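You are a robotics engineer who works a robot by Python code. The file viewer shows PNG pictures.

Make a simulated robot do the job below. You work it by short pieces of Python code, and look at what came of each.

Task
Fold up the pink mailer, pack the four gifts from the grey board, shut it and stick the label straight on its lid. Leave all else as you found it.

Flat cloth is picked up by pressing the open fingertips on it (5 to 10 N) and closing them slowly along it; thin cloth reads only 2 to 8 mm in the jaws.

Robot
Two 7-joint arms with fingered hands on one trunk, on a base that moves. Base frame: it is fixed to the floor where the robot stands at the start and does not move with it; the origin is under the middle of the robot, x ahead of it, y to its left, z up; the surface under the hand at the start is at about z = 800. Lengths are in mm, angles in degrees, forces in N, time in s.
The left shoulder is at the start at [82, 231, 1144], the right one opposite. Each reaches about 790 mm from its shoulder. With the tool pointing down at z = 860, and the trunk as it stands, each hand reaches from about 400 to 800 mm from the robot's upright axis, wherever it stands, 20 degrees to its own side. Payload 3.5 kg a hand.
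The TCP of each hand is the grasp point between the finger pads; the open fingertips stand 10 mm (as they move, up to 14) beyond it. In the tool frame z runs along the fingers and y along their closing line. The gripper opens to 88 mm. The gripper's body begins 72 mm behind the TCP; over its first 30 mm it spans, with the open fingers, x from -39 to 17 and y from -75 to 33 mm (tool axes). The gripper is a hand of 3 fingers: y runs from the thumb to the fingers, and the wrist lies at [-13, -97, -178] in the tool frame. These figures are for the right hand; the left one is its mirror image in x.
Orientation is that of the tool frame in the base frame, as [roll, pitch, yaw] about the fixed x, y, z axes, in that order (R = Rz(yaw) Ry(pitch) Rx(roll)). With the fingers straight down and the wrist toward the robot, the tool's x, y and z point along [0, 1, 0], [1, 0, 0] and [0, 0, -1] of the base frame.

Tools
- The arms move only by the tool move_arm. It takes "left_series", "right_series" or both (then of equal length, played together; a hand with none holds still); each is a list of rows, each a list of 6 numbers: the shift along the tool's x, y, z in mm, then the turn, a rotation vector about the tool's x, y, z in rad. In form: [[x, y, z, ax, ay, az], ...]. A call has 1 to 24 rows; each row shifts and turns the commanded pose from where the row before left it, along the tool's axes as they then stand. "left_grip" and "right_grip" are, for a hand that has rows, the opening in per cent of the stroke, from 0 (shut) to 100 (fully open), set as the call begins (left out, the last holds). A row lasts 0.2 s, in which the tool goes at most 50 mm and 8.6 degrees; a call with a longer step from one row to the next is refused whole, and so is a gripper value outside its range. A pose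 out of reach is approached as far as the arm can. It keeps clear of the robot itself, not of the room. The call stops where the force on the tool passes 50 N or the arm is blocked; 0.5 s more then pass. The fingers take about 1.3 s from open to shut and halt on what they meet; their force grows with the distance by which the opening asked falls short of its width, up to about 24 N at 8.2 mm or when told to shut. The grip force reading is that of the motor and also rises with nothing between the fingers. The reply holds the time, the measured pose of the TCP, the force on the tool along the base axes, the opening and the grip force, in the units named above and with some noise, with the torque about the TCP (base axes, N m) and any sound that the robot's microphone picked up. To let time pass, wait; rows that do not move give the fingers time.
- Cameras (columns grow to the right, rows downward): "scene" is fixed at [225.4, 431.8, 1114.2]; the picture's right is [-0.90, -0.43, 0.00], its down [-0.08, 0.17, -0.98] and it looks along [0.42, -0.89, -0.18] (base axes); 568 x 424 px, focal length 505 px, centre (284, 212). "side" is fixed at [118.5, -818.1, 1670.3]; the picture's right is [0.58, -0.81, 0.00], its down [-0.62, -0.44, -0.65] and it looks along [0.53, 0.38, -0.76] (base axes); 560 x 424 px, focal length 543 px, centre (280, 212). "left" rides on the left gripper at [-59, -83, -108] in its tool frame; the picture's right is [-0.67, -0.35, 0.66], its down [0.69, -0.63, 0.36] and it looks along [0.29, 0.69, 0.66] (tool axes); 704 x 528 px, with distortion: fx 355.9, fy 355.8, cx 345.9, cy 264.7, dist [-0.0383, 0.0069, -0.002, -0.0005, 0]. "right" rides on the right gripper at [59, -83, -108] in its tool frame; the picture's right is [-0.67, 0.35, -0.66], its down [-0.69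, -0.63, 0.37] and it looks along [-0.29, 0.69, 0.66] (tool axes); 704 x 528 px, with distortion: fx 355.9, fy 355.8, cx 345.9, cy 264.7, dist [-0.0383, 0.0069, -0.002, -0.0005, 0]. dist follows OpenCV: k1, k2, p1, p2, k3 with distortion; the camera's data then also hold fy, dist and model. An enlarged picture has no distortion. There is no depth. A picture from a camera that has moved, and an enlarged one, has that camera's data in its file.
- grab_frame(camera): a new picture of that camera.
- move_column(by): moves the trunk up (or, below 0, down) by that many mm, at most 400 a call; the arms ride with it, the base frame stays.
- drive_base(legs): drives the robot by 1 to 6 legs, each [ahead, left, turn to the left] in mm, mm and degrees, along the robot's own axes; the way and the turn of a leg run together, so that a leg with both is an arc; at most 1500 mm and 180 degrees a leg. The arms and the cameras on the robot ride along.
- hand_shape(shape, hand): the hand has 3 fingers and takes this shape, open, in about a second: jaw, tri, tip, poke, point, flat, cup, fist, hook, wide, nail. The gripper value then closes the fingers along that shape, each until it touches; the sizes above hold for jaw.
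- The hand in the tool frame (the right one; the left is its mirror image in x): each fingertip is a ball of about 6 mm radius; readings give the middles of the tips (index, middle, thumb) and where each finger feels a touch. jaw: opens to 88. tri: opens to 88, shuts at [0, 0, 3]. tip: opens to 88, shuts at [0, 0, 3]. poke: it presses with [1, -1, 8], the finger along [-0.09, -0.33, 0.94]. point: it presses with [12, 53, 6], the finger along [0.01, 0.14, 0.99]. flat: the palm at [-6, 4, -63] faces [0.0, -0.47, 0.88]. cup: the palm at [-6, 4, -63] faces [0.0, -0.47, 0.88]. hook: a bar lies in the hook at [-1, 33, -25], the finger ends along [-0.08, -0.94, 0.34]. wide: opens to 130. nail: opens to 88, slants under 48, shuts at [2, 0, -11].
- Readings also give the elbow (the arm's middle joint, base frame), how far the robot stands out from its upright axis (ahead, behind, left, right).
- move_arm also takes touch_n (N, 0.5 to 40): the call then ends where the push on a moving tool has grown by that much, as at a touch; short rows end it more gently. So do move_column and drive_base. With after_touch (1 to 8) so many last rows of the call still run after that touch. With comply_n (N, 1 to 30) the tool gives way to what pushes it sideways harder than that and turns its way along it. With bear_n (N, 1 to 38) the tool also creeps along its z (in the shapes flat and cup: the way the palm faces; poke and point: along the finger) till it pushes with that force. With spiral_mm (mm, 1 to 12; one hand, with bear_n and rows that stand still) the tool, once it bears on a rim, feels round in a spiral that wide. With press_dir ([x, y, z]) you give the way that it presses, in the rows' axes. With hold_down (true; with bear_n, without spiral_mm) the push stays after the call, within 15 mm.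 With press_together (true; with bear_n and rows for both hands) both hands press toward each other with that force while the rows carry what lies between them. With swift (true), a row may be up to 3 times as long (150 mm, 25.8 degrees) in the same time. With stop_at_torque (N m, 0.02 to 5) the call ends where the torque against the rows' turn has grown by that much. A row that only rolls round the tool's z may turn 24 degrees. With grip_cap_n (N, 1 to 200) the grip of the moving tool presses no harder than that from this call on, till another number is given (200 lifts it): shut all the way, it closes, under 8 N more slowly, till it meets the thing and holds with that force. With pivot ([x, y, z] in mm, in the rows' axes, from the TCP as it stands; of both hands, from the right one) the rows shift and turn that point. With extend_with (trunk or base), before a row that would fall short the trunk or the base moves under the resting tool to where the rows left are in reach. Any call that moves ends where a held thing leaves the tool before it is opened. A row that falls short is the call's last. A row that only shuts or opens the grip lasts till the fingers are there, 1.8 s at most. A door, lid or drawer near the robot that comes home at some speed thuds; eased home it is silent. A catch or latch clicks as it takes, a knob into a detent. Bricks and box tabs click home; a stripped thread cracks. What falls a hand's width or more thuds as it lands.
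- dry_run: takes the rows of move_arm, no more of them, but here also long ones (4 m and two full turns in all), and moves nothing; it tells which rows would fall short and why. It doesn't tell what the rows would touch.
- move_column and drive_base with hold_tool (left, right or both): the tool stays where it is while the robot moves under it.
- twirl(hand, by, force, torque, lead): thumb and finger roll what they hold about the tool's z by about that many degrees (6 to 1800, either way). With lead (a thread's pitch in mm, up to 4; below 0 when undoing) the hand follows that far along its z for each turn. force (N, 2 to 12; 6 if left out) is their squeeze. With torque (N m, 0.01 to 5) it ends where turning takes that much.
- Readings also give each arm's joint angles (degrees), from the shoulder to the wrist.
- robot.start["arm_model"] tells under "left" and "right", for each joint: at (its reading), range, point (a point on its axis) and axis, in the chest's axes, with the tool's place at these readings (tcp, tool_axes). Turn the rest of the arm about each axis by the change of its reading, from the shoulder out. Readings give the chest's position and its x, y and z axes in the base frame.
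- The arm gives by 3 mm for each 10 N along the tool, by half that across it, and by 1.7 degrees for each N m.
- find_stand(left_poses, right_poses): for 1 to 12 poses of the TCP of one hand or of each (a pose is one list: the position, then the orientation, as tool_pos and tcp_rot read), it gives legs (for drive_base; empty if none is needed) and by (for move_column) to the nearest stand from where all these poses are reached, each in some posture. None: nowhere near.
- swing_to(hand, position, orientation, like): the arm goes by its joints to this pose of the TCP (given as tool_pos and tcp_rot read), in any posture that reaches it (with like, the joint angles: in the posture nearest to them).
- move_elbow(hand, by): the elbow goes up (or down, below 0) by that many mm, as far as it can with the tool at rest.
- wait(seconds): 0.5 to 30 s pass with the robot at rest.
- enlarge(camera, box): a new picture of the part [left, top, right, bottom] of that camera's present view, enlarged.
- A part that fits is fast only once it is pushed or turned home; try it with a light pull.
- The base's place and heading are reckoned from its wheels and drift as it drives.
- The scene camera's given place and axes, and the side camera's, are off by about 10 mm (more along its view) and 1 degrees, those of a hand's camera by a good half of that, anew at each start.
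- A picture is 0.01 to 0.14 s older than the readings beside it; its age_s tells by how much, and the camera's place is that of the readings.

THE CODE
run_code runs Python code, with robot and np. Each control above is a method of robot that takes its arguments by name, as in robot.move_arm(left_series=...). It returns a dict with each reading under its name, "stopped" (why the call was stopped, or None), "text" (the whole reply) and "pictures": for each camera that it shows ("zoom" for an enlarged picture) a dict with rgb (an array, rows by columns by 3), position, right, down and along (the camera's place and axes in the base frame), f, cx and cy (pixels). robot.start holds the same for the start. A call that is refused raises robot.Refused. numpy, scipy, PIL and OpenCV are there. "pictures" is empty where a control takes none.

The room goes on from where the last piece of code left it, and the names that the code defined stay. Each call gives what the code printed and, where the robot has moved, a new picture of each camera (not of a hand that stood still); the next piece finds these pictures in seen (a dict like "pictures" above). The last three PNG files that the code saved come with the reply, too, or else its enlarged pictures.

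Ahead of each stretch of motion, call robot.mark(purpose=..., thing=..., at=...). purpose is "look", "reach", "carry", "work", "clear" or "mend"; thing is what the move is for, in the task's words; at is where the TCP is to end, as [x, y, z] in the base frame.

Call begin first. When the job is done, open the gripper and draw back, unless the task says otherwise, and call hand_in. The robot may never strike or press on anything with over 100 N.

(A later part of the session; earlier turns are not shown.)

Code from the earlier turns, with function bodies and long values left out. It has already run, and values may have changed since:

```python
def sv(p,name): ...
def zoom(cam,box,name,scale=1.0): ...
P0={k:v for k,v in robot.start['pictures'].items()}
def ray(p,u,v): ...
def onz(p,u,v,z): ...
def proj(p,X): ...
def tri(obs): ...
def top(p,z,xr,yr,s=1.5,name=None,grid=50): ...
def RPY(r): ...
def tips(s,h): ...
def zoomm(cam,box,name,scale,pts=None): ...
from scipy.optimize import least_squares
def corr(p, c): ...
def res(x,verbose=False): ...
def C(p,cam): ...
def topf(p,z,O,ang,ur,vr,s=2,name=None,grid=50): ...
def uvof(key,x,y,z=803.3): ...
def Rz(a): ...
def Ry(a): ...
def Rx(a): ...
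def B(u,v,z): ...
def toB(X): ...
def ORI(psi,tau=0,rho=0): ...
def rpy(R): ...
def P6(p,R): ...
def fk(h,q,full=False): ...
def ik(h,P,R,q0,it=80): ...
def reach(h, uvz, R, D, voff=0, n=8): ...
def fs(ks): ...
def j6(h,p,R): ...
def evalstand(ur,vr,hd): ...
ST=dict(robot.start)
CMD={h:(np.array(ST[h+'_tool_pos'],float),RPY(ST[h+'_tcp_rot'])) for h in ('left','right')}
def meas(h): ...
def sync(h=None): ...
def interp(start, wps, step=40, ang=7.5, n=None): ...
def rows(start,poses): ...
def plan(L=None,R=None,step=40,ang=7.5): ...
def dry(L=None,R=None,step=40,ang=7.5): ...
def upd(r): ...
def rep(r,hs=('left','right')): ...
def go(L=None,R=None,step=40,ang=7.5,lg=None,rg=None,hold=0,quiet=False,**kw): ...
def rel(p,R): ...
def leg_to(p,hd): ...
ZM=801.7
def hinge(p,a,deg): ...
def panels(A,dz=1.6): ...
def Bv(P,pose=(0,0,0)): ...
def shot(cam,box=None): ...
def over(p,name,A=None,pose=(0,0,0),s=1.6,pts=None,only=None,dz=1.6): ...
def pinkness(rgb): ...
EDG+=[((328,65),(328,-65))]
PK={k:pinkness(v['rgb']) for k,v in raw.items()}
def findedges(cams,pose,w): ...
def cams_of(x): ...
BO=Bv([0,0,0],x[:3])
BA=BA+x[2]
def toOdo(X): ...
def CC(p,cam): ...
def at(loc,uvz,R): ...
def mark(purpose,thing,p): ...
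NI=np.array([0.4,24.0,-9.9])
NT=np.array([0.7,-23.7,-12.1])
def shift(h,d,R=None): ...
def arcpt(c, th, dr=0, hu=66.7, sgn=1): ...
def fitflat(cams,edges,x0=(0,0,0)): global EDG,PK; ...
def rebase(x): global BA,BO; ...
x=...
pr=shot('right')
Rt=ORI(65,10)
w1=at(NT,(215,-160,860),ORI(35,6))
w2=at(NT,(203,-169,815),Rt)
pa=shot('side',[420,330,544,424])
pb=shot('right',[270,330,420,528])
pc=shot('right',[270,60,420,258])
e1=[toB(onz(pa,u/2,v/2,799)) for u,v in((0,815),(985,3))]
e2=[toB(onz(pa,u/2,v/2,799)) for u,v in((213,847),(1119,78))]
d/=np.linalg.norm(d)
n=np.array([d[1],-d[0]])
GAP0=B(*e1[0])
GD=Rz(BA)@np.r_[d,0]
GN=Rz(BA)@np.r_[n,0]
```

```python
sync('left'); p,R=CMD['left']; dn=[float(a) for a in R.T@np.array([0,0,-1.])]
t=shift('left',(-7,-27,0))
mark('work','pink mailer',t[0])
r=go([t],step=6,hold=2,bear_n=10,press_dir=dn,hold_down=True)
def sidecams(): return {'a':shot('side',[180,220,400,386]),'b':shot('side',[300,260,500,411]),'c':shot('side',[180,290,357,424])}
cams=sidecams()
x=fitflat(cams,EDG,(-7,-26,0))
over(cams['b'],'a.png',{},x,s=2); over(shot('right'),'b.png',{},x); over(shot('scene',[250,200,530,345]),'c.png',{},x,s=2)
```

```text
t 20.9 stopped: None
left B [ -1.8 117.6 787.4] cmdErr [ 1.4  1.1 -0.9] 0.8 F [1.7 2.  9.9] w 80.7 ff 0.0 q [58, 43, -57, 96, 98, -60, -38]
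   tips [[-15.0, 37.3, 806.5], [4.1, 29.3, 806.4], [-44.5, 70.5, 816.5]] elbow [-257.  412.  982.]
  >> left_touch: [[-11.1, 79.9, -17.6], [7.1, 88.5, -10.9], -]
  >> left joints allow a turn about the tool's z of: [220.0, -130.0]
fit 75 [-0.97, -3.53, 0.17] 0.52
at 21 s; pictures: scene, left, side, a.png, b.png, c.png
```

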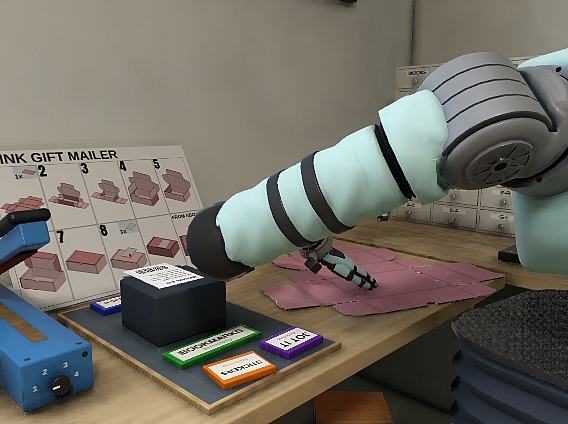

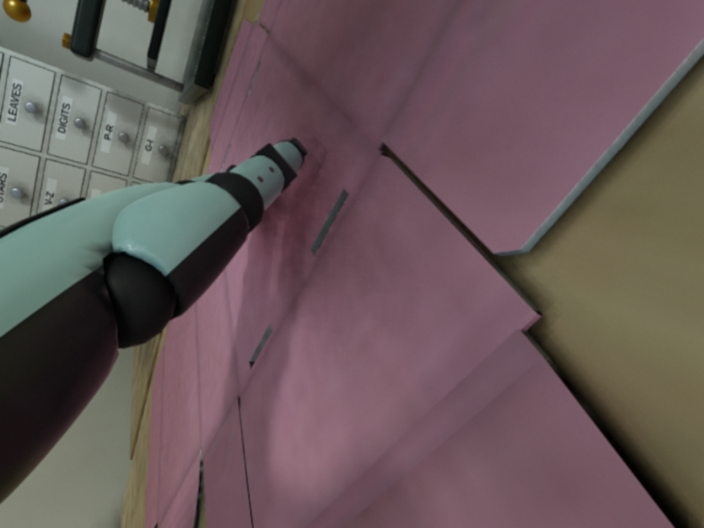

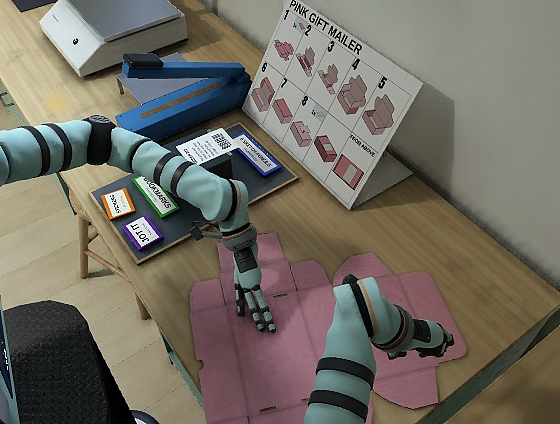

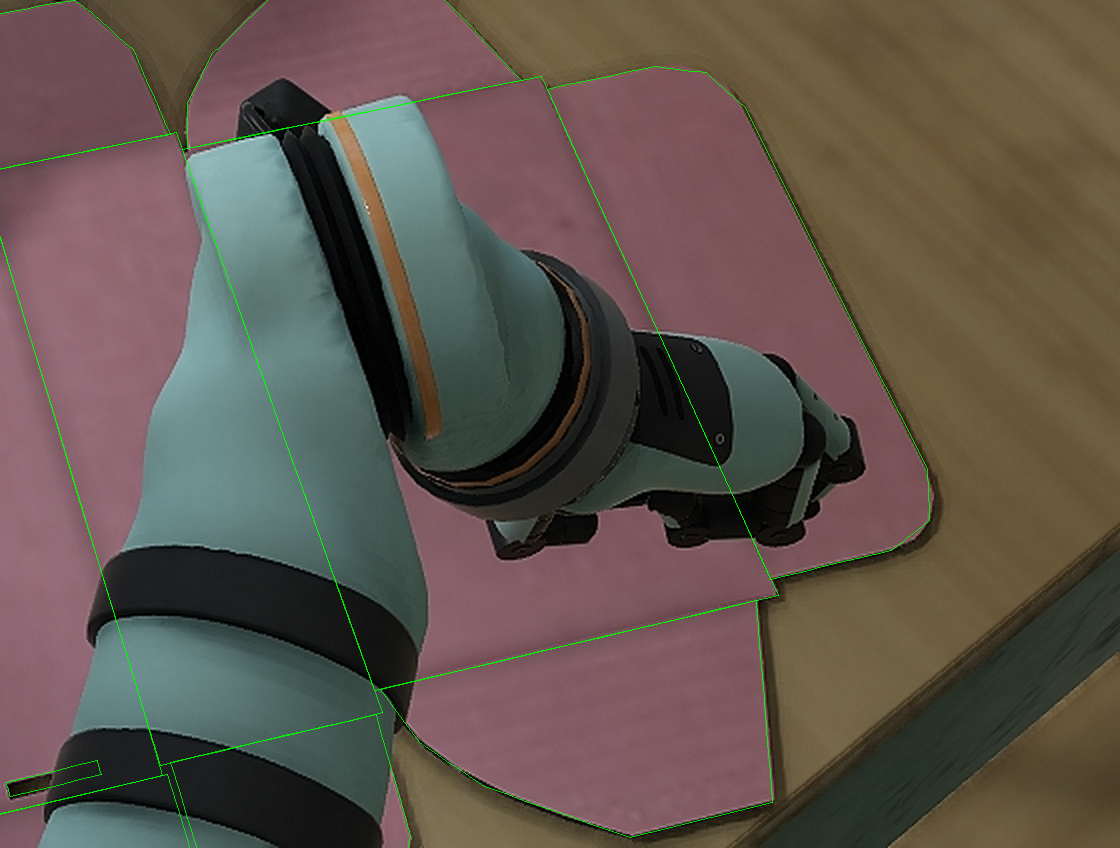

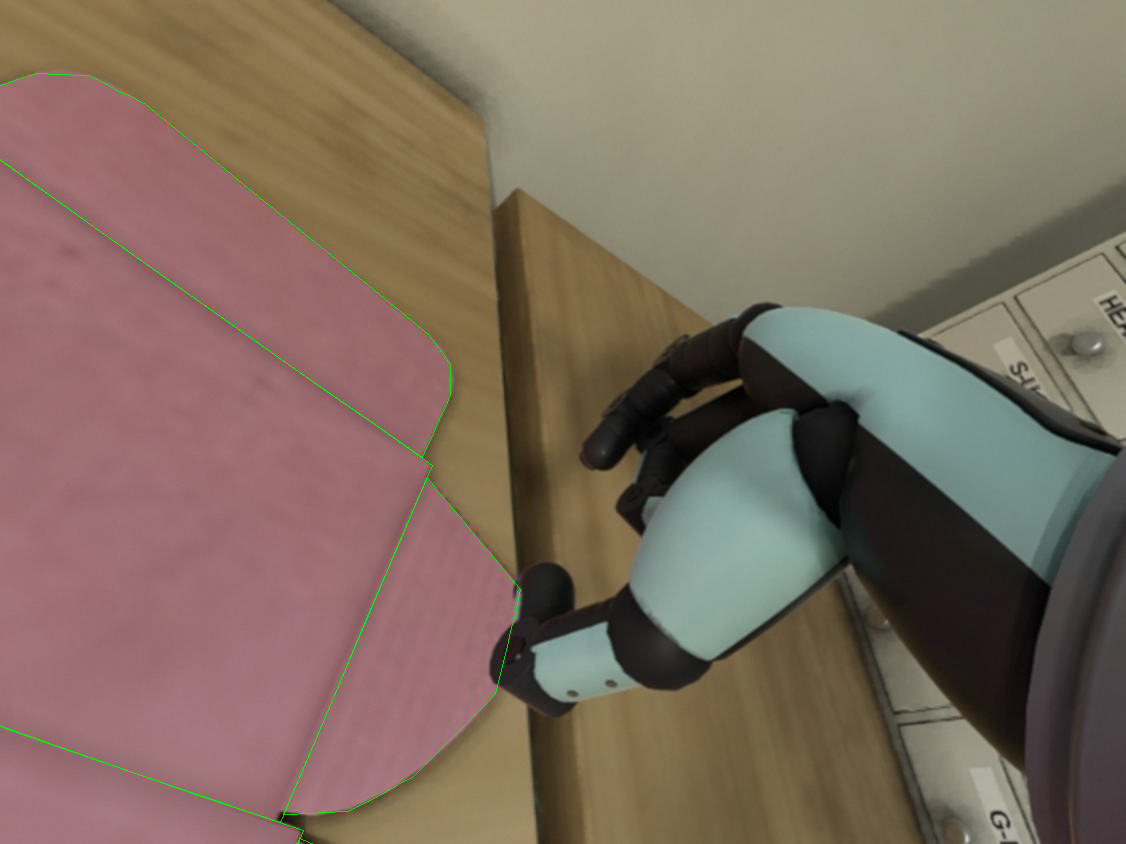

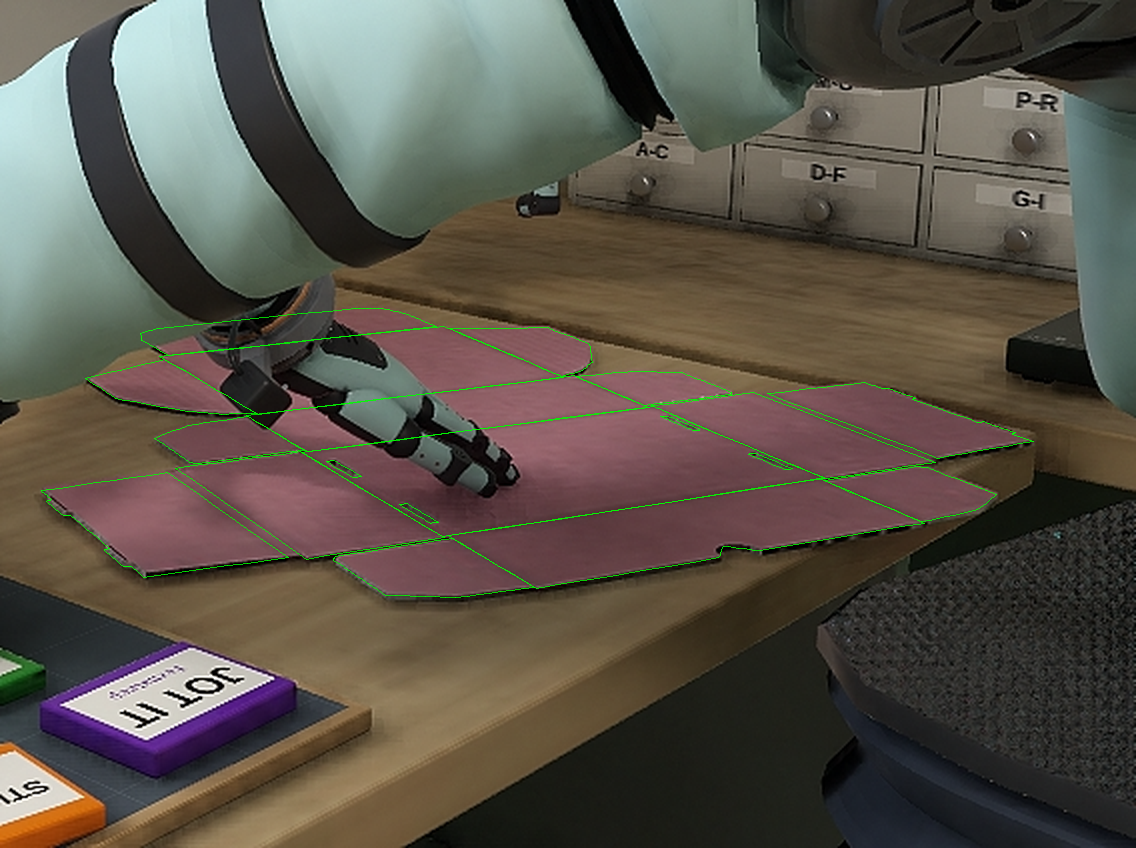

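```python
rebase(x)
print(r['text'])
def nco(uvz): return (B(*uvz)-GAP0)@GN
print(nco((236.7,-157,800)),nco((60.7,-250.5,800)),toB(GAP0))
print(toB([*ST['robot x, y, heading'][:2],0]),ST['robot x, y, heading'][2]-BA)
over(shot('side',[225,280,305,340]),'a.png',{},s=2,pts=tips(ST,'left'))
over(shot('scene',[335,262,385,299]),'b.png',{},s=2,pts=tips(ST,'left'))
```

```text
t: 20.9
left_tool_pos: [544.7, -475.1, 787.4]
left_tcp_rot: [178.4, -16.0, -40.6]
left_contact_force: [2.6, 0.4, 9.9]
left_mean force: [2.92, 1.36, 9.64]
left_still pressing with: 10
left_moment: [-0.55, 0.66, 0.15]
left_gripper_width: 80.7
left_finger_force: 0.0
left_shape: flat
left_fingertips: [[-9.3, 80.5, -20.3], [8.9, 88.8, -14.7], [-34.1, 47.1, -38.8]]
left_touch: [[-11.1, 79.9, -17.6], [7.1, 88.5, -10.9], -]
left_joint angles: [57.9, 43.4, -57.0, 96.3, 97.6, -59.6, -38.1]
left_elbow: [552.4, -85.1, 981.5]
right_tool_pos: [547.1, -781.4, 885.0]
right_tcp_rot: [175.7, 0.1, 38.6]
right_contact_force: [-0.7, 0.1, 0.4]
right_mean force: [0.1, 0.03, 0.23]
right_moment: [0.02, 0.0, 0.0]
right_gripper_width: 35.0
right_finger_force: 0.0
right_shape: nail
right_fingertips: [[1.7, 23.9, -9.3], [-7.6, -2.1, -39.9], [1.3, -23.9, -10.4]]
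right_joint angles: [67.7, 45.4, -48.9, 85.9, 62.1, -97.9, 98.7]
right_elbow: [186.5, -757.6, 1031.9]
left joints allow a turn about the tool's z of: [220.0, -130.0]
trunk travel left (down, up): [-199.0, 256.0]
robot x, y, heading: [94.2, -260.7, -30.8]
stands out: [708.0, 264.0, 455.0, 456.0]
chest position: [114.9, -275.0, 1118.9]
chest axes: [[0.8473, -0.5012, -0.176], [0.5091, 0.8607, -0.0001], [0.1516, -0.0895, 0.9844]]
-2.079359592963242 17.534619891454096 [ 198.6 -174.9  799. ]
[-479.2  -19.6    0. ] 11.033503198703709
at 21 s; pictures: a.png, b.png
```

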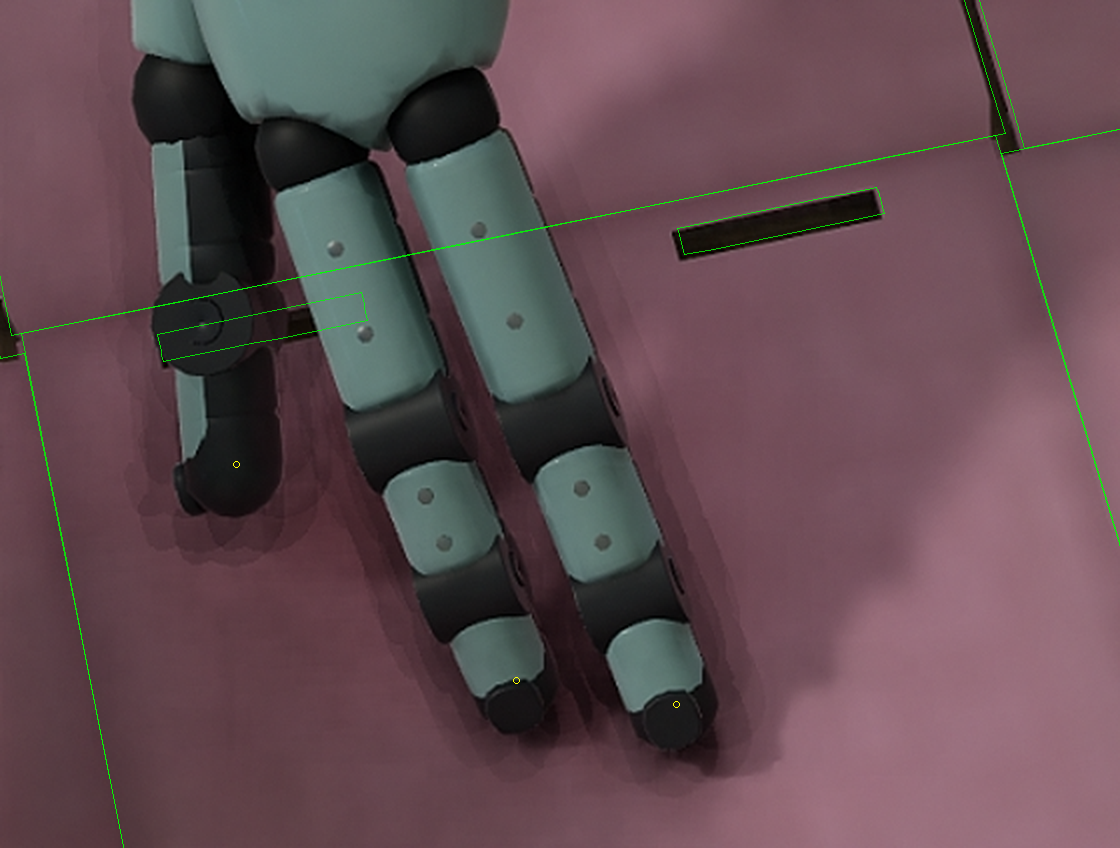

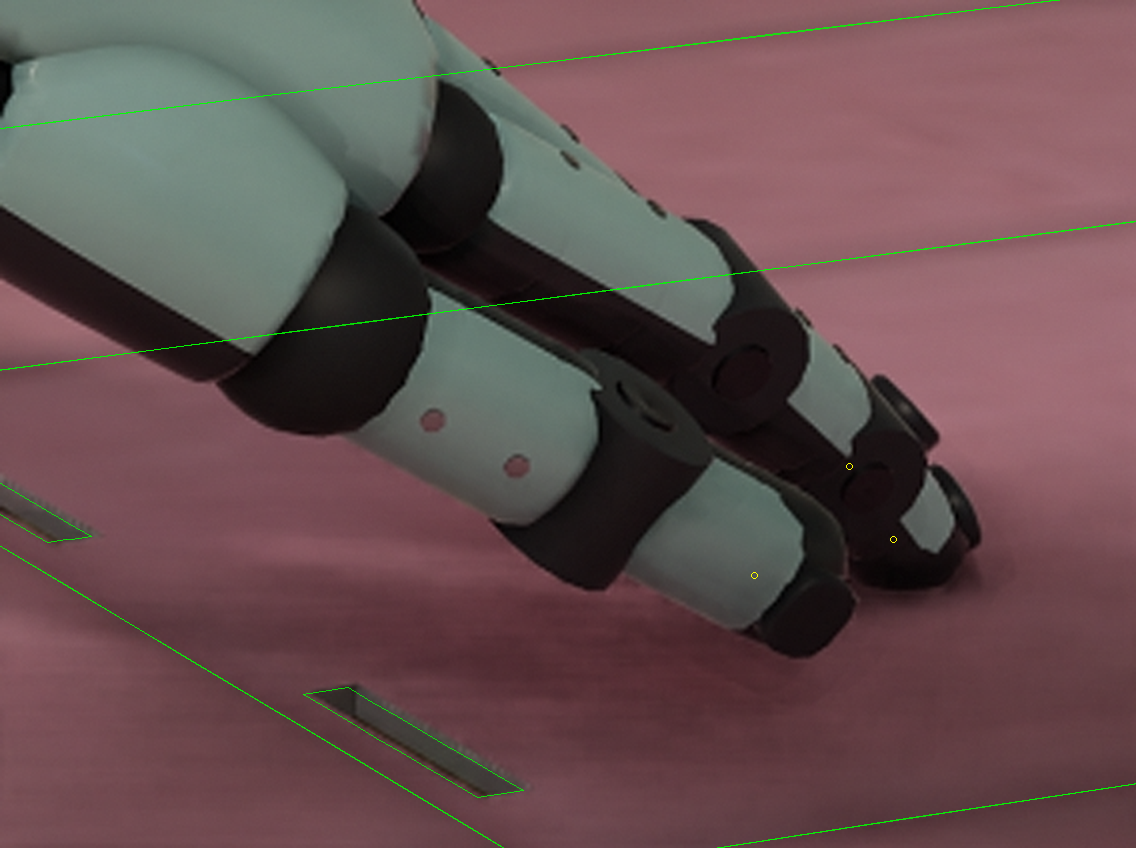

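```python
sync('right')
Rn=ORI(5,-8)
a0=at(NI,(140,-170,850),ORI(0,-4)); a=at(NI,(76,-207,814),Rn); b=at(NI,(76,-207,804),Rn)
mark('reach','pink mailer',b[0])
r=go(R=[a0,a],step=30,quiet=True)
r=go(R=[b],step=2.5,touch_n=1.5)
p,R=meas('right'); z0=toB(p+R@NI)[2]; print(z0)
over(shot('right'),'a.png',{},pts=tips(ST,'right'))
```

```text
t 24.0 stopped: None
right B [  51.4 -210.3  799. ] cmdErr [ 0.4 -0.7  1.5] 0.3 F [-0.7  0.   0.9] w 35.0 ff 0.1 q [40, 70, -44, 116, 68, -82, 86]
   tips [[76.1, -206.4, 804.9], [55.6, -217.7, 838.8], [29.2, -211.0, 812.6]] elbow [-178. -467. 1028.]
  >> left_touch: [[-10.6, 81.2, -17.6], [8.1, 89.1, -12.0], -]
  >> right joints allow a turn about the tool's z of: [60.0, -160.0]
805.4655052429812
at 24 s; pictures: scene, right, left, side, a.png
```

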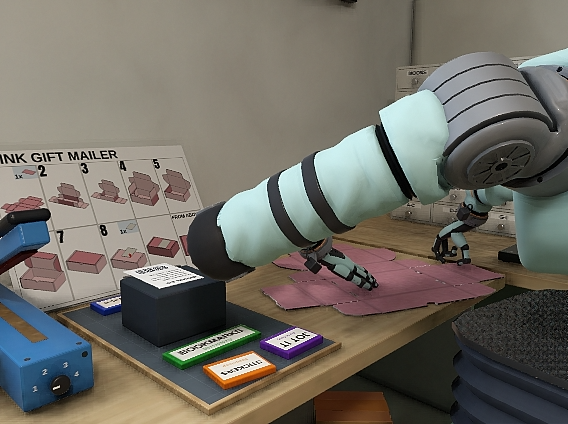

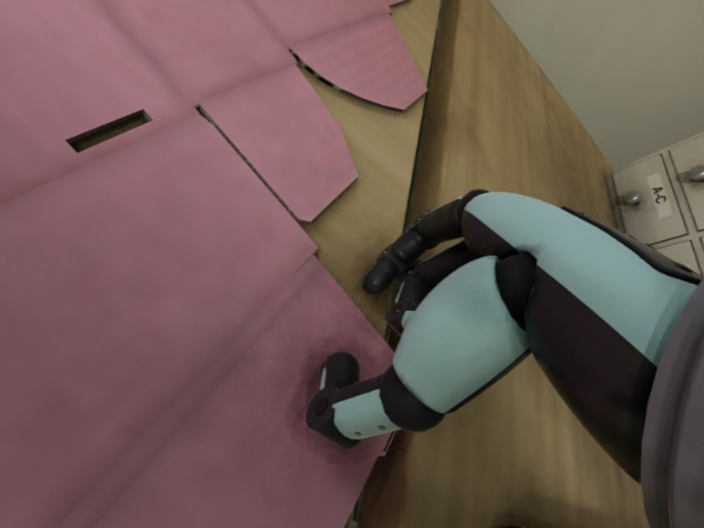

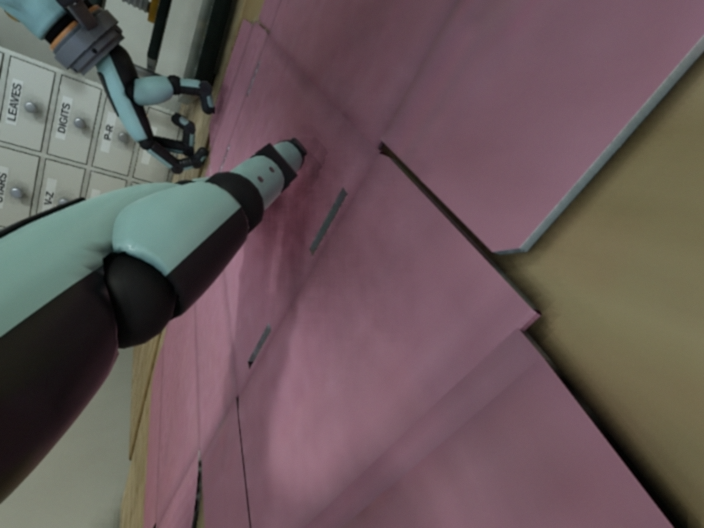

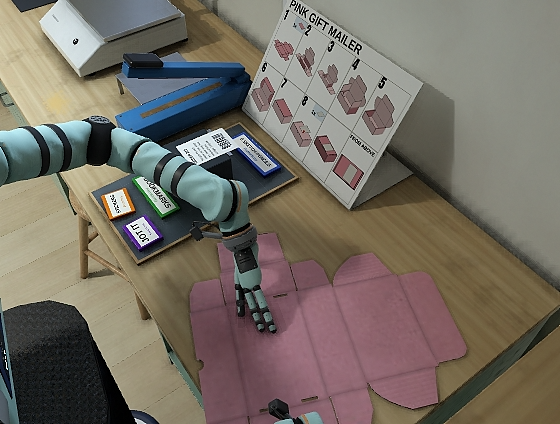

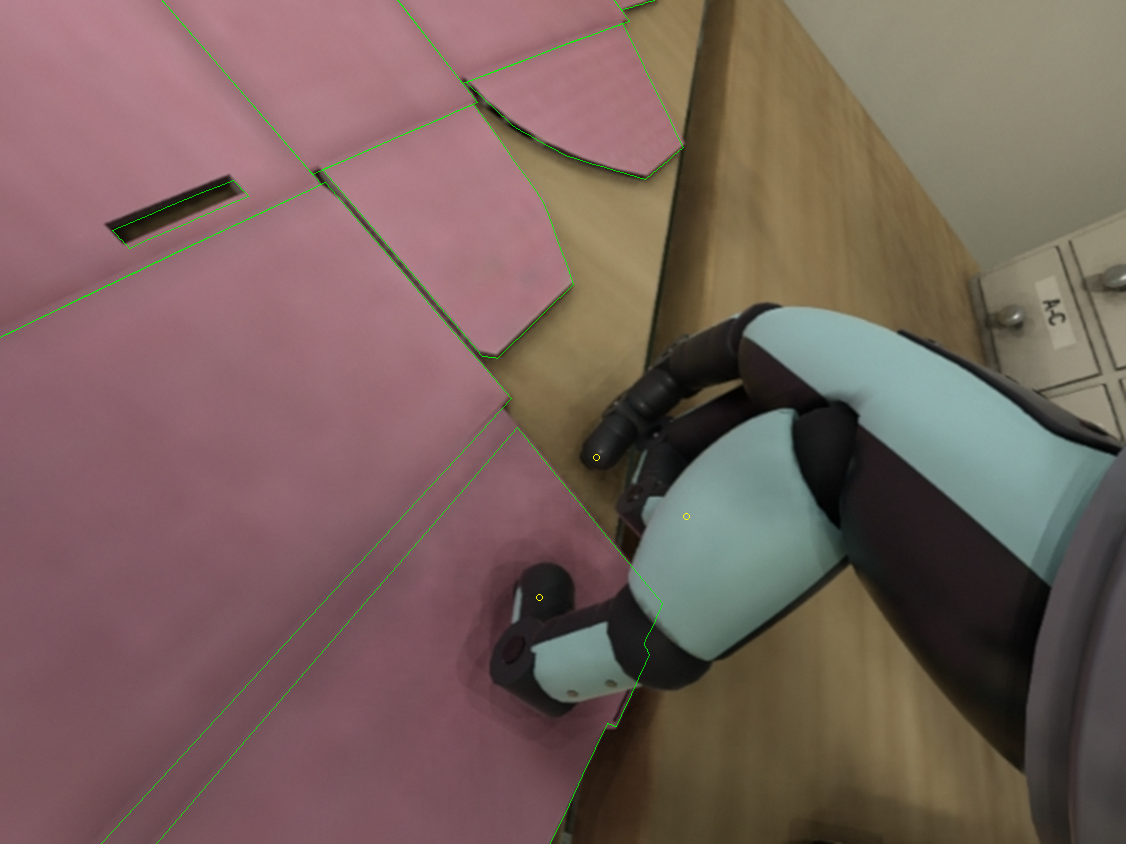

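```python
t1=shift('right',(-12,0,0)); t2=shift('right',(-53,-11,0))
mark('work','pink mailer',t2[0])
r=go(R=[t1,t2],step=5,hold=2)
print(r.get('right_mean force'),r.get('left_mean force'))
cams=sidecams()
pr=shot('right'); over(pr,'a.png',{},(-10,0,-8)); over(cams['b'],'b.png',{},(-10,0,-8),s=2)
pt=tips(ST,'right'); c=proj(CC(P0['scene'],'scene'),pt[0])
over(shot('scene',[c[0]-20,c[1]-18,c[0]+20,c[1]+12]),'c.png',None,s=1.8,pts=pt)
```

```text
t 27.3 stopped: None
right B [  -1.6 -220.7  799.1] cmdErr [ 0.4 -0.1  1.6] 0.3 F [1.3 0.2 1. ] w 35.4 ff 0.0 q [34, 76, -43, 127, 64, -83, 93]
   tips [[22.3, -217.4, 805.9], [2.4, -228.2, 838.9], [-24.1, -222.2, 812.9]] elbow [-208. -493. 1042.]
  >> left_touch: [[-10.9, 81.1, -18.2], [8.0, 88.9, -11.9], -]
  >> right_touch: [[1.7, 20.2, -6.2], -, -]
  >> right joints allow a turn about the tool's z of: [50.0, -300.0]
[1.12, -0.84, 1.11] [-1.15, 0.79, 9.91]
at 27 s; pictures: scene, right, side, a.png, b.png, c.png
```

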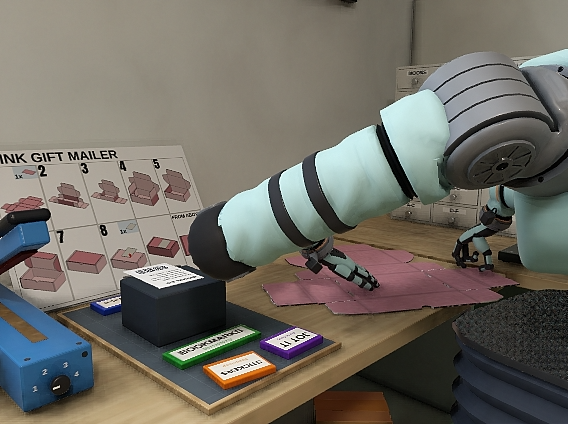

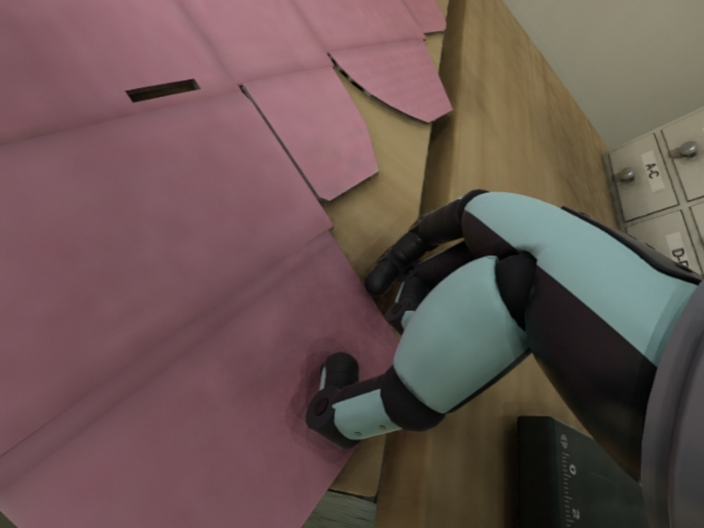

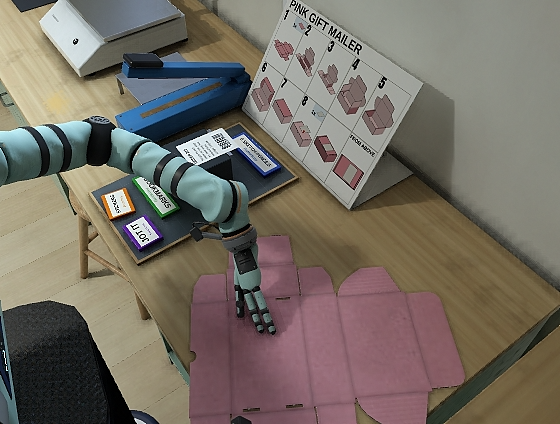

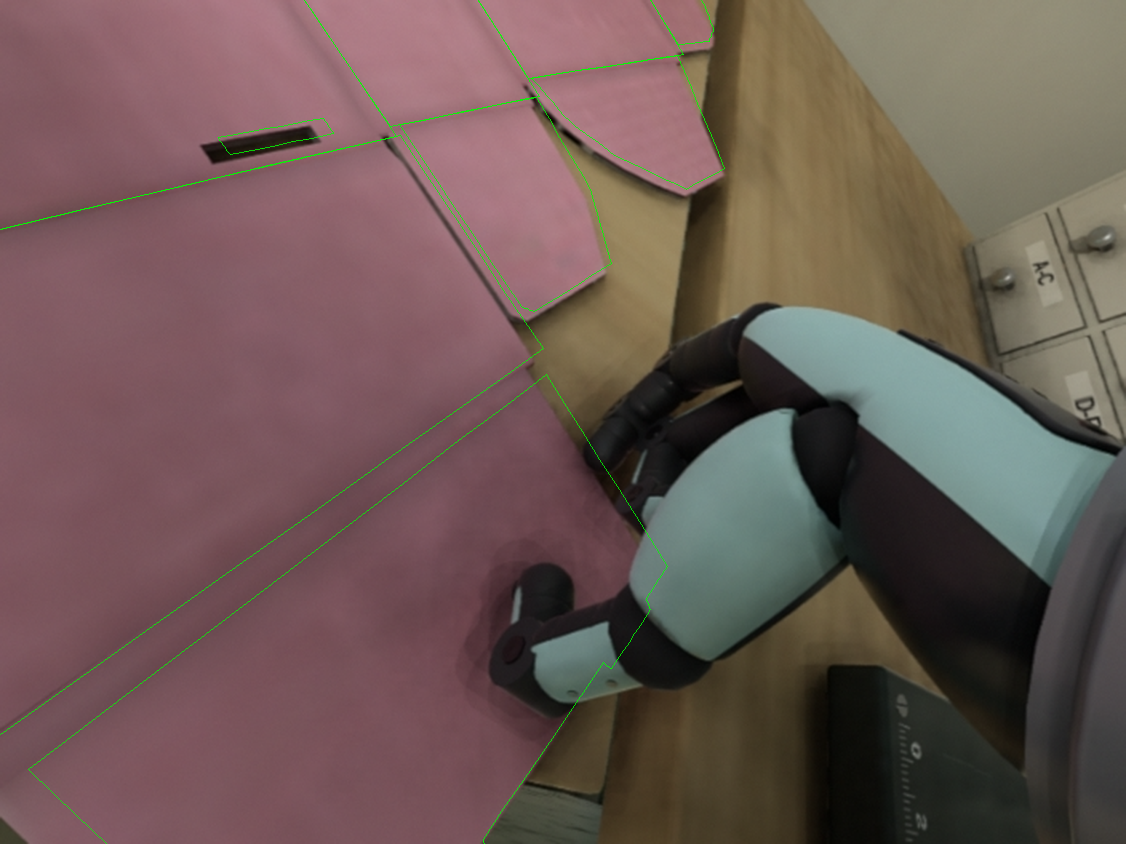

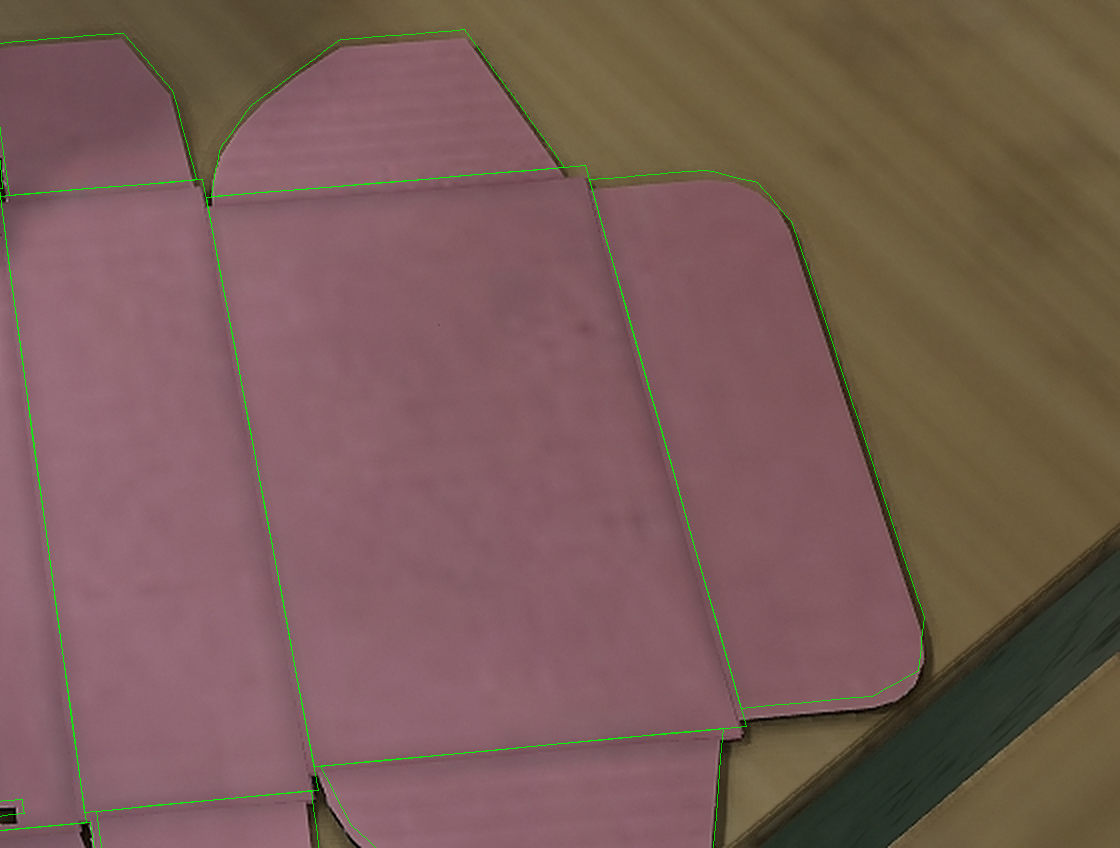

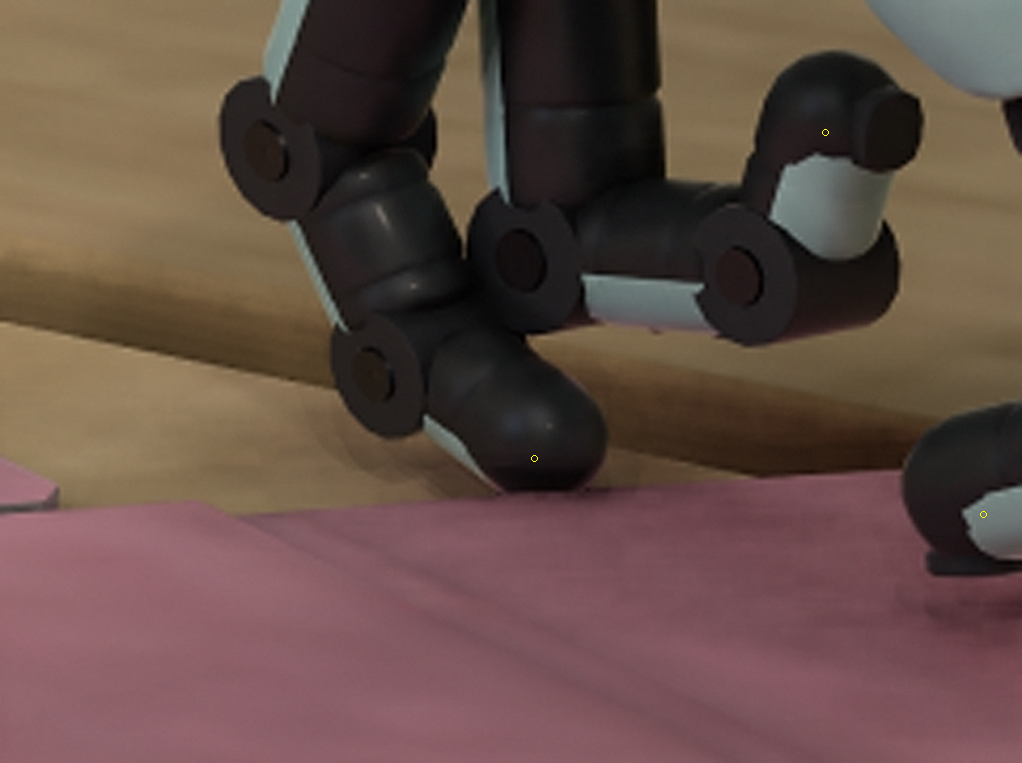

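```python
x=fitflat(cams,EDG,(-11,-2.5,-8.3)); rebase(x)
print(nco((236.7,-157,800)),nco((60.7,-250.5,800)),toB(GAP0),np.degrees(np.arctan2(*(GD@Rz(BA))[[1,0]])))
print(toB([*ST['robot x, y, heading'][:2],0]),ST['robot x, y, heading'][2]-BA, toB(tips(ST,'left')))
gd=GD@Rz(BA); gn=GN@Rz(BA); cor=np.array([236.7,-157,0]); nc=nco((236.7,-157,800))
def gp(s,n,z): 
    q=cor+gd*s+gn*(n-nc); return (q[0],q[1],z)
print(gp(0,10,0),gp(22,11,0))
over(shot('right',[380,30,520,135]),'a.png',{})
```

```text
fit 78 [-11.55, -1.2, -8.43] 0.29
15.468644484772181 5.779393415953153 [ 233.3 -141.   799. ] 30.766166751346912
[-459.9  -86.8    0. ] 19.468224209542523 [[-11.   39.8 805.8]
 [ 10.6  35.3 806.5]
 [-43.4  69.3 815.7]]
(np.float64(233.90259388953802), np.float64(-152.30100100510978), 0) (np.float64(253.3178958521541), np.float64(-141.90648082857265), 0)
at 27 s; pictures: a.png
```

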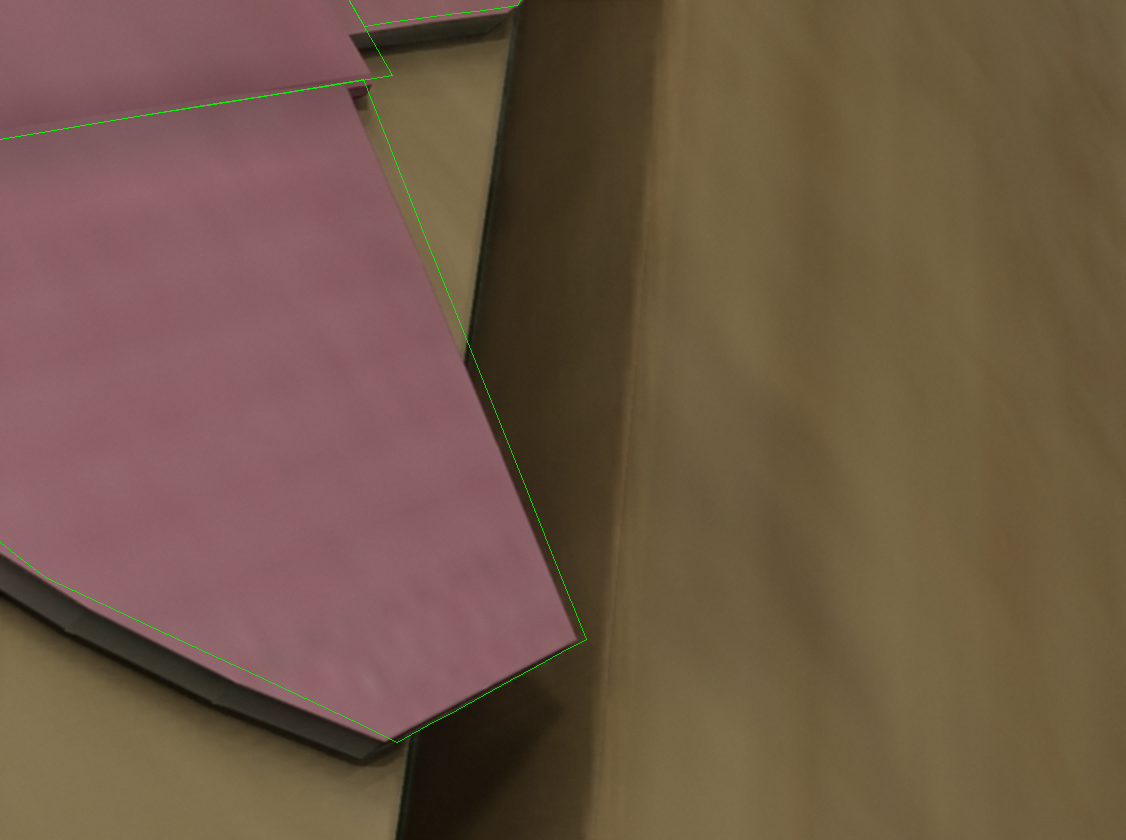

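```python
NI6=np.array([0.5,35,-6.])
Rg=ORI(12,-17)
w0=shift('right',(6,0,22))
w1=at(NI6,gp(22,11,822),Rg)
def backpt(th,r,v,off=7.5):
    a=np.radians(th); return (66.7+r*np.cos(a)+off*np.sin(a),v,ZM+r*np.sin(a)-off*np.cos(a))
arc=[at(NI6,backpt(th,175,-118),ORI(12+th/10,-17+th/12,-th/8)) for th in (20,45,70,90,110)]
r=dry(R=[w0,w1,at(NI6,gp(22,11,793),Rg)]+arc)
mark('reach','lid and back wall of the mailer',w1[0])
r=go(R=[w0,w1],step=35,rg=66)
print(ST['right_fingertips'])
pt=tips(ST,'right'); c=proj(CC(P0['scene'],'scene'),pt[0])
over(shot('scene',[c[0]-20,c[1]-22,c[0]+30,c[1]+15]),'a.png',{},s=1.8,pts=pt)
over(shot('right',[260,170,480,480]),'b.png',{},pts=pt)
```

```text
every row is in reach
right fingertips at the last pose, as now bent (base frame): [[363.0, -638.0, 976.0], [343.0, -630.0, 1010.0], [321.0, -616.0, 983.0]]
t 29.2 stopped: None
right B [ 217.1 -151.6  830.6] cmdErr [-1.9 -1.9  4.1] 0.4 F [-0.2 -0.1  1. ] w 58.1 ff 0.0 q [63, 52, -46, 75, 86, -90, 66]
   tips [[250.3, -144.8, 825.0], [228.3, -157.2, 869.3], [185.5, -159.0, 846.3]] elbow [ -31. -372. 1036.]
  >> left_touch: [[-10.8, 80.8, -18.0], [8.6, 88.7, -12.4], -]
  >> right joints allow a turn about the tool's z of: [80.0, -70.0]
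[[-0.3, 34.0, -4.7], [-7.6, -2.1, -39.9], [-0.6, -35.6, -5.4]]
at 29 s; pictures: scene, right, side, a.png, b.png
```

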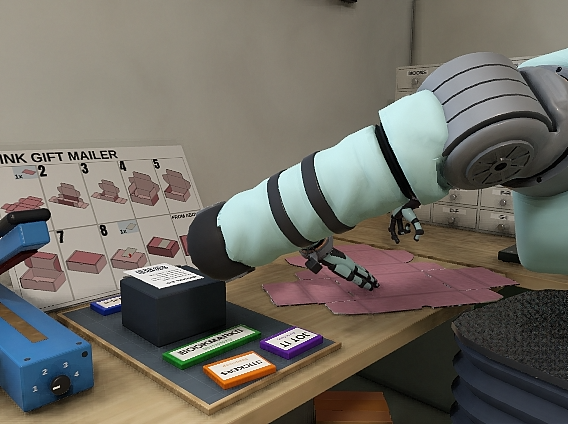

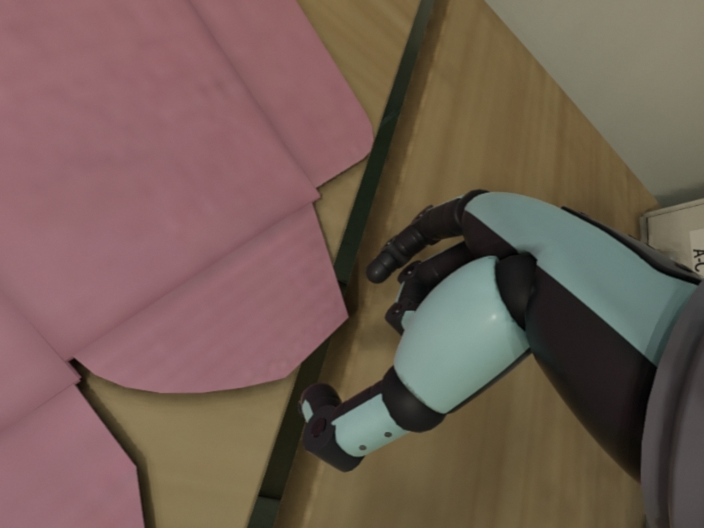

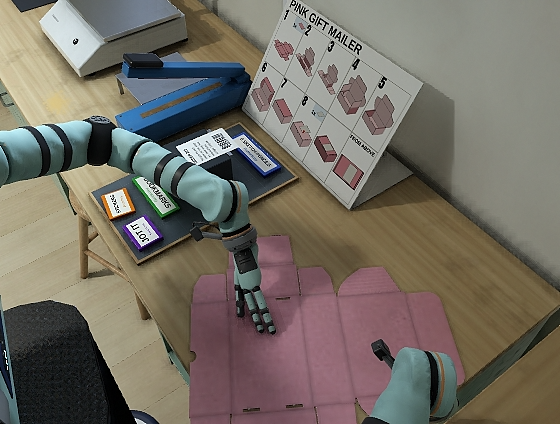

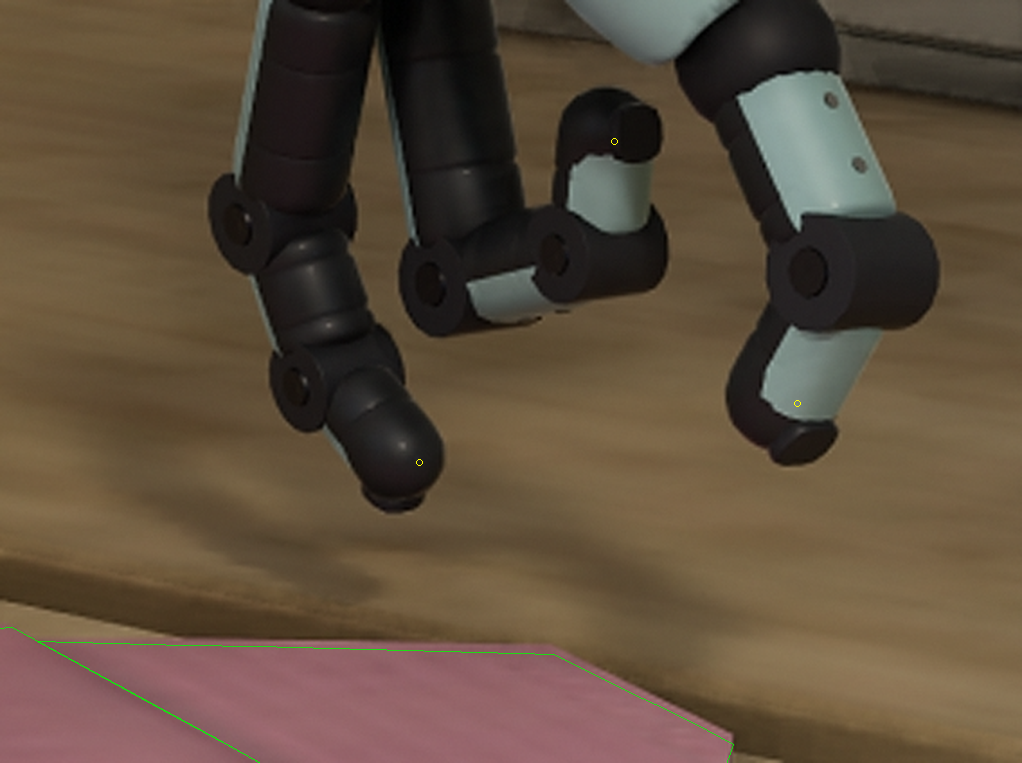

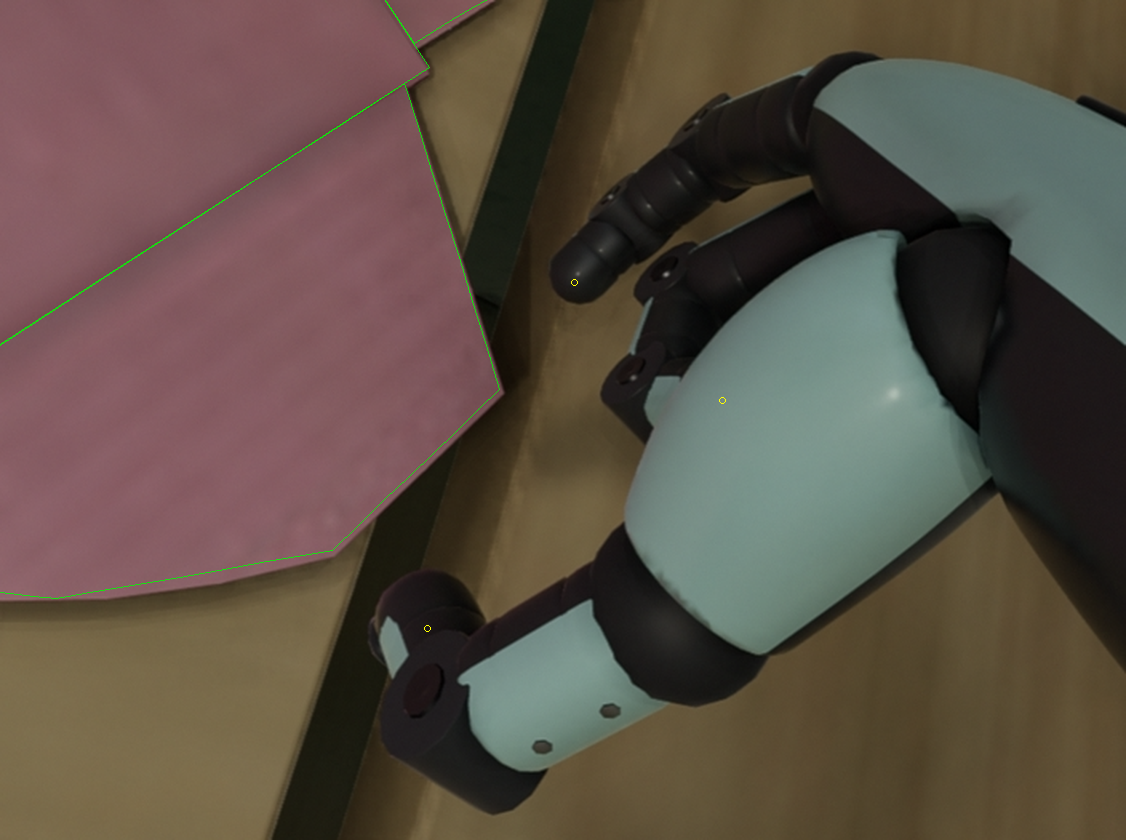

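```python
sync('right'); NI6=np.array([0.0,34.5,-5.3])
a=at(NI6,gp(22,11,805),Rg); b=at(NI6,gp(21,10.5,793),Rg); c=at(NI6,gp(3,9.5,793),Rg)
mark('reach','lid and back wall of the mailer',c[0])
r=go(R=[a,b,c],step=6,touch_n=3)
pt=tips(ST,'right'); print([(q-GAP0)@GN for q in pt]); c_=proj(CC(P0['scene'],'scene'),pt[0])
over(shot('scene',[c_[0]-25,c_[1]-27,c_[0]+25,c_[1]+10]),'a.png',{},s=1.8,pts=pt)
over(shot('right',[260,170,480,480]),'b.png',{},pts=pt)
```

```text
t 31.9 stopped: None
right B [ 203.8 -154.3  794.8] cmdErr [ 1.3  3.2 -3.2] 0.4 F [-0.6  0.1 -0.6] w 58.1 ff 0.1 q [59, 52, -47, 77, 81, -86, 67]
   tips [[237.0, -147.7, 789.5], [214.6, -160.0, 833.6], [172.1, -161.6, 810.2]] elbow [ -38. -383. 1014.]
  >> left_touch: [[-11.1, 81.0, -16.2], [8.7, 88.7, -12.1], -]
  >> right joints allow a turn about the tool's z of: [80.0, -70.0]
[np.float64(7.625146230492051), np.float64(6.709675949533997), np.float64(-13.659047293741231)]
at 32 s; pictures: scene, right, side, a.png, b.png
```

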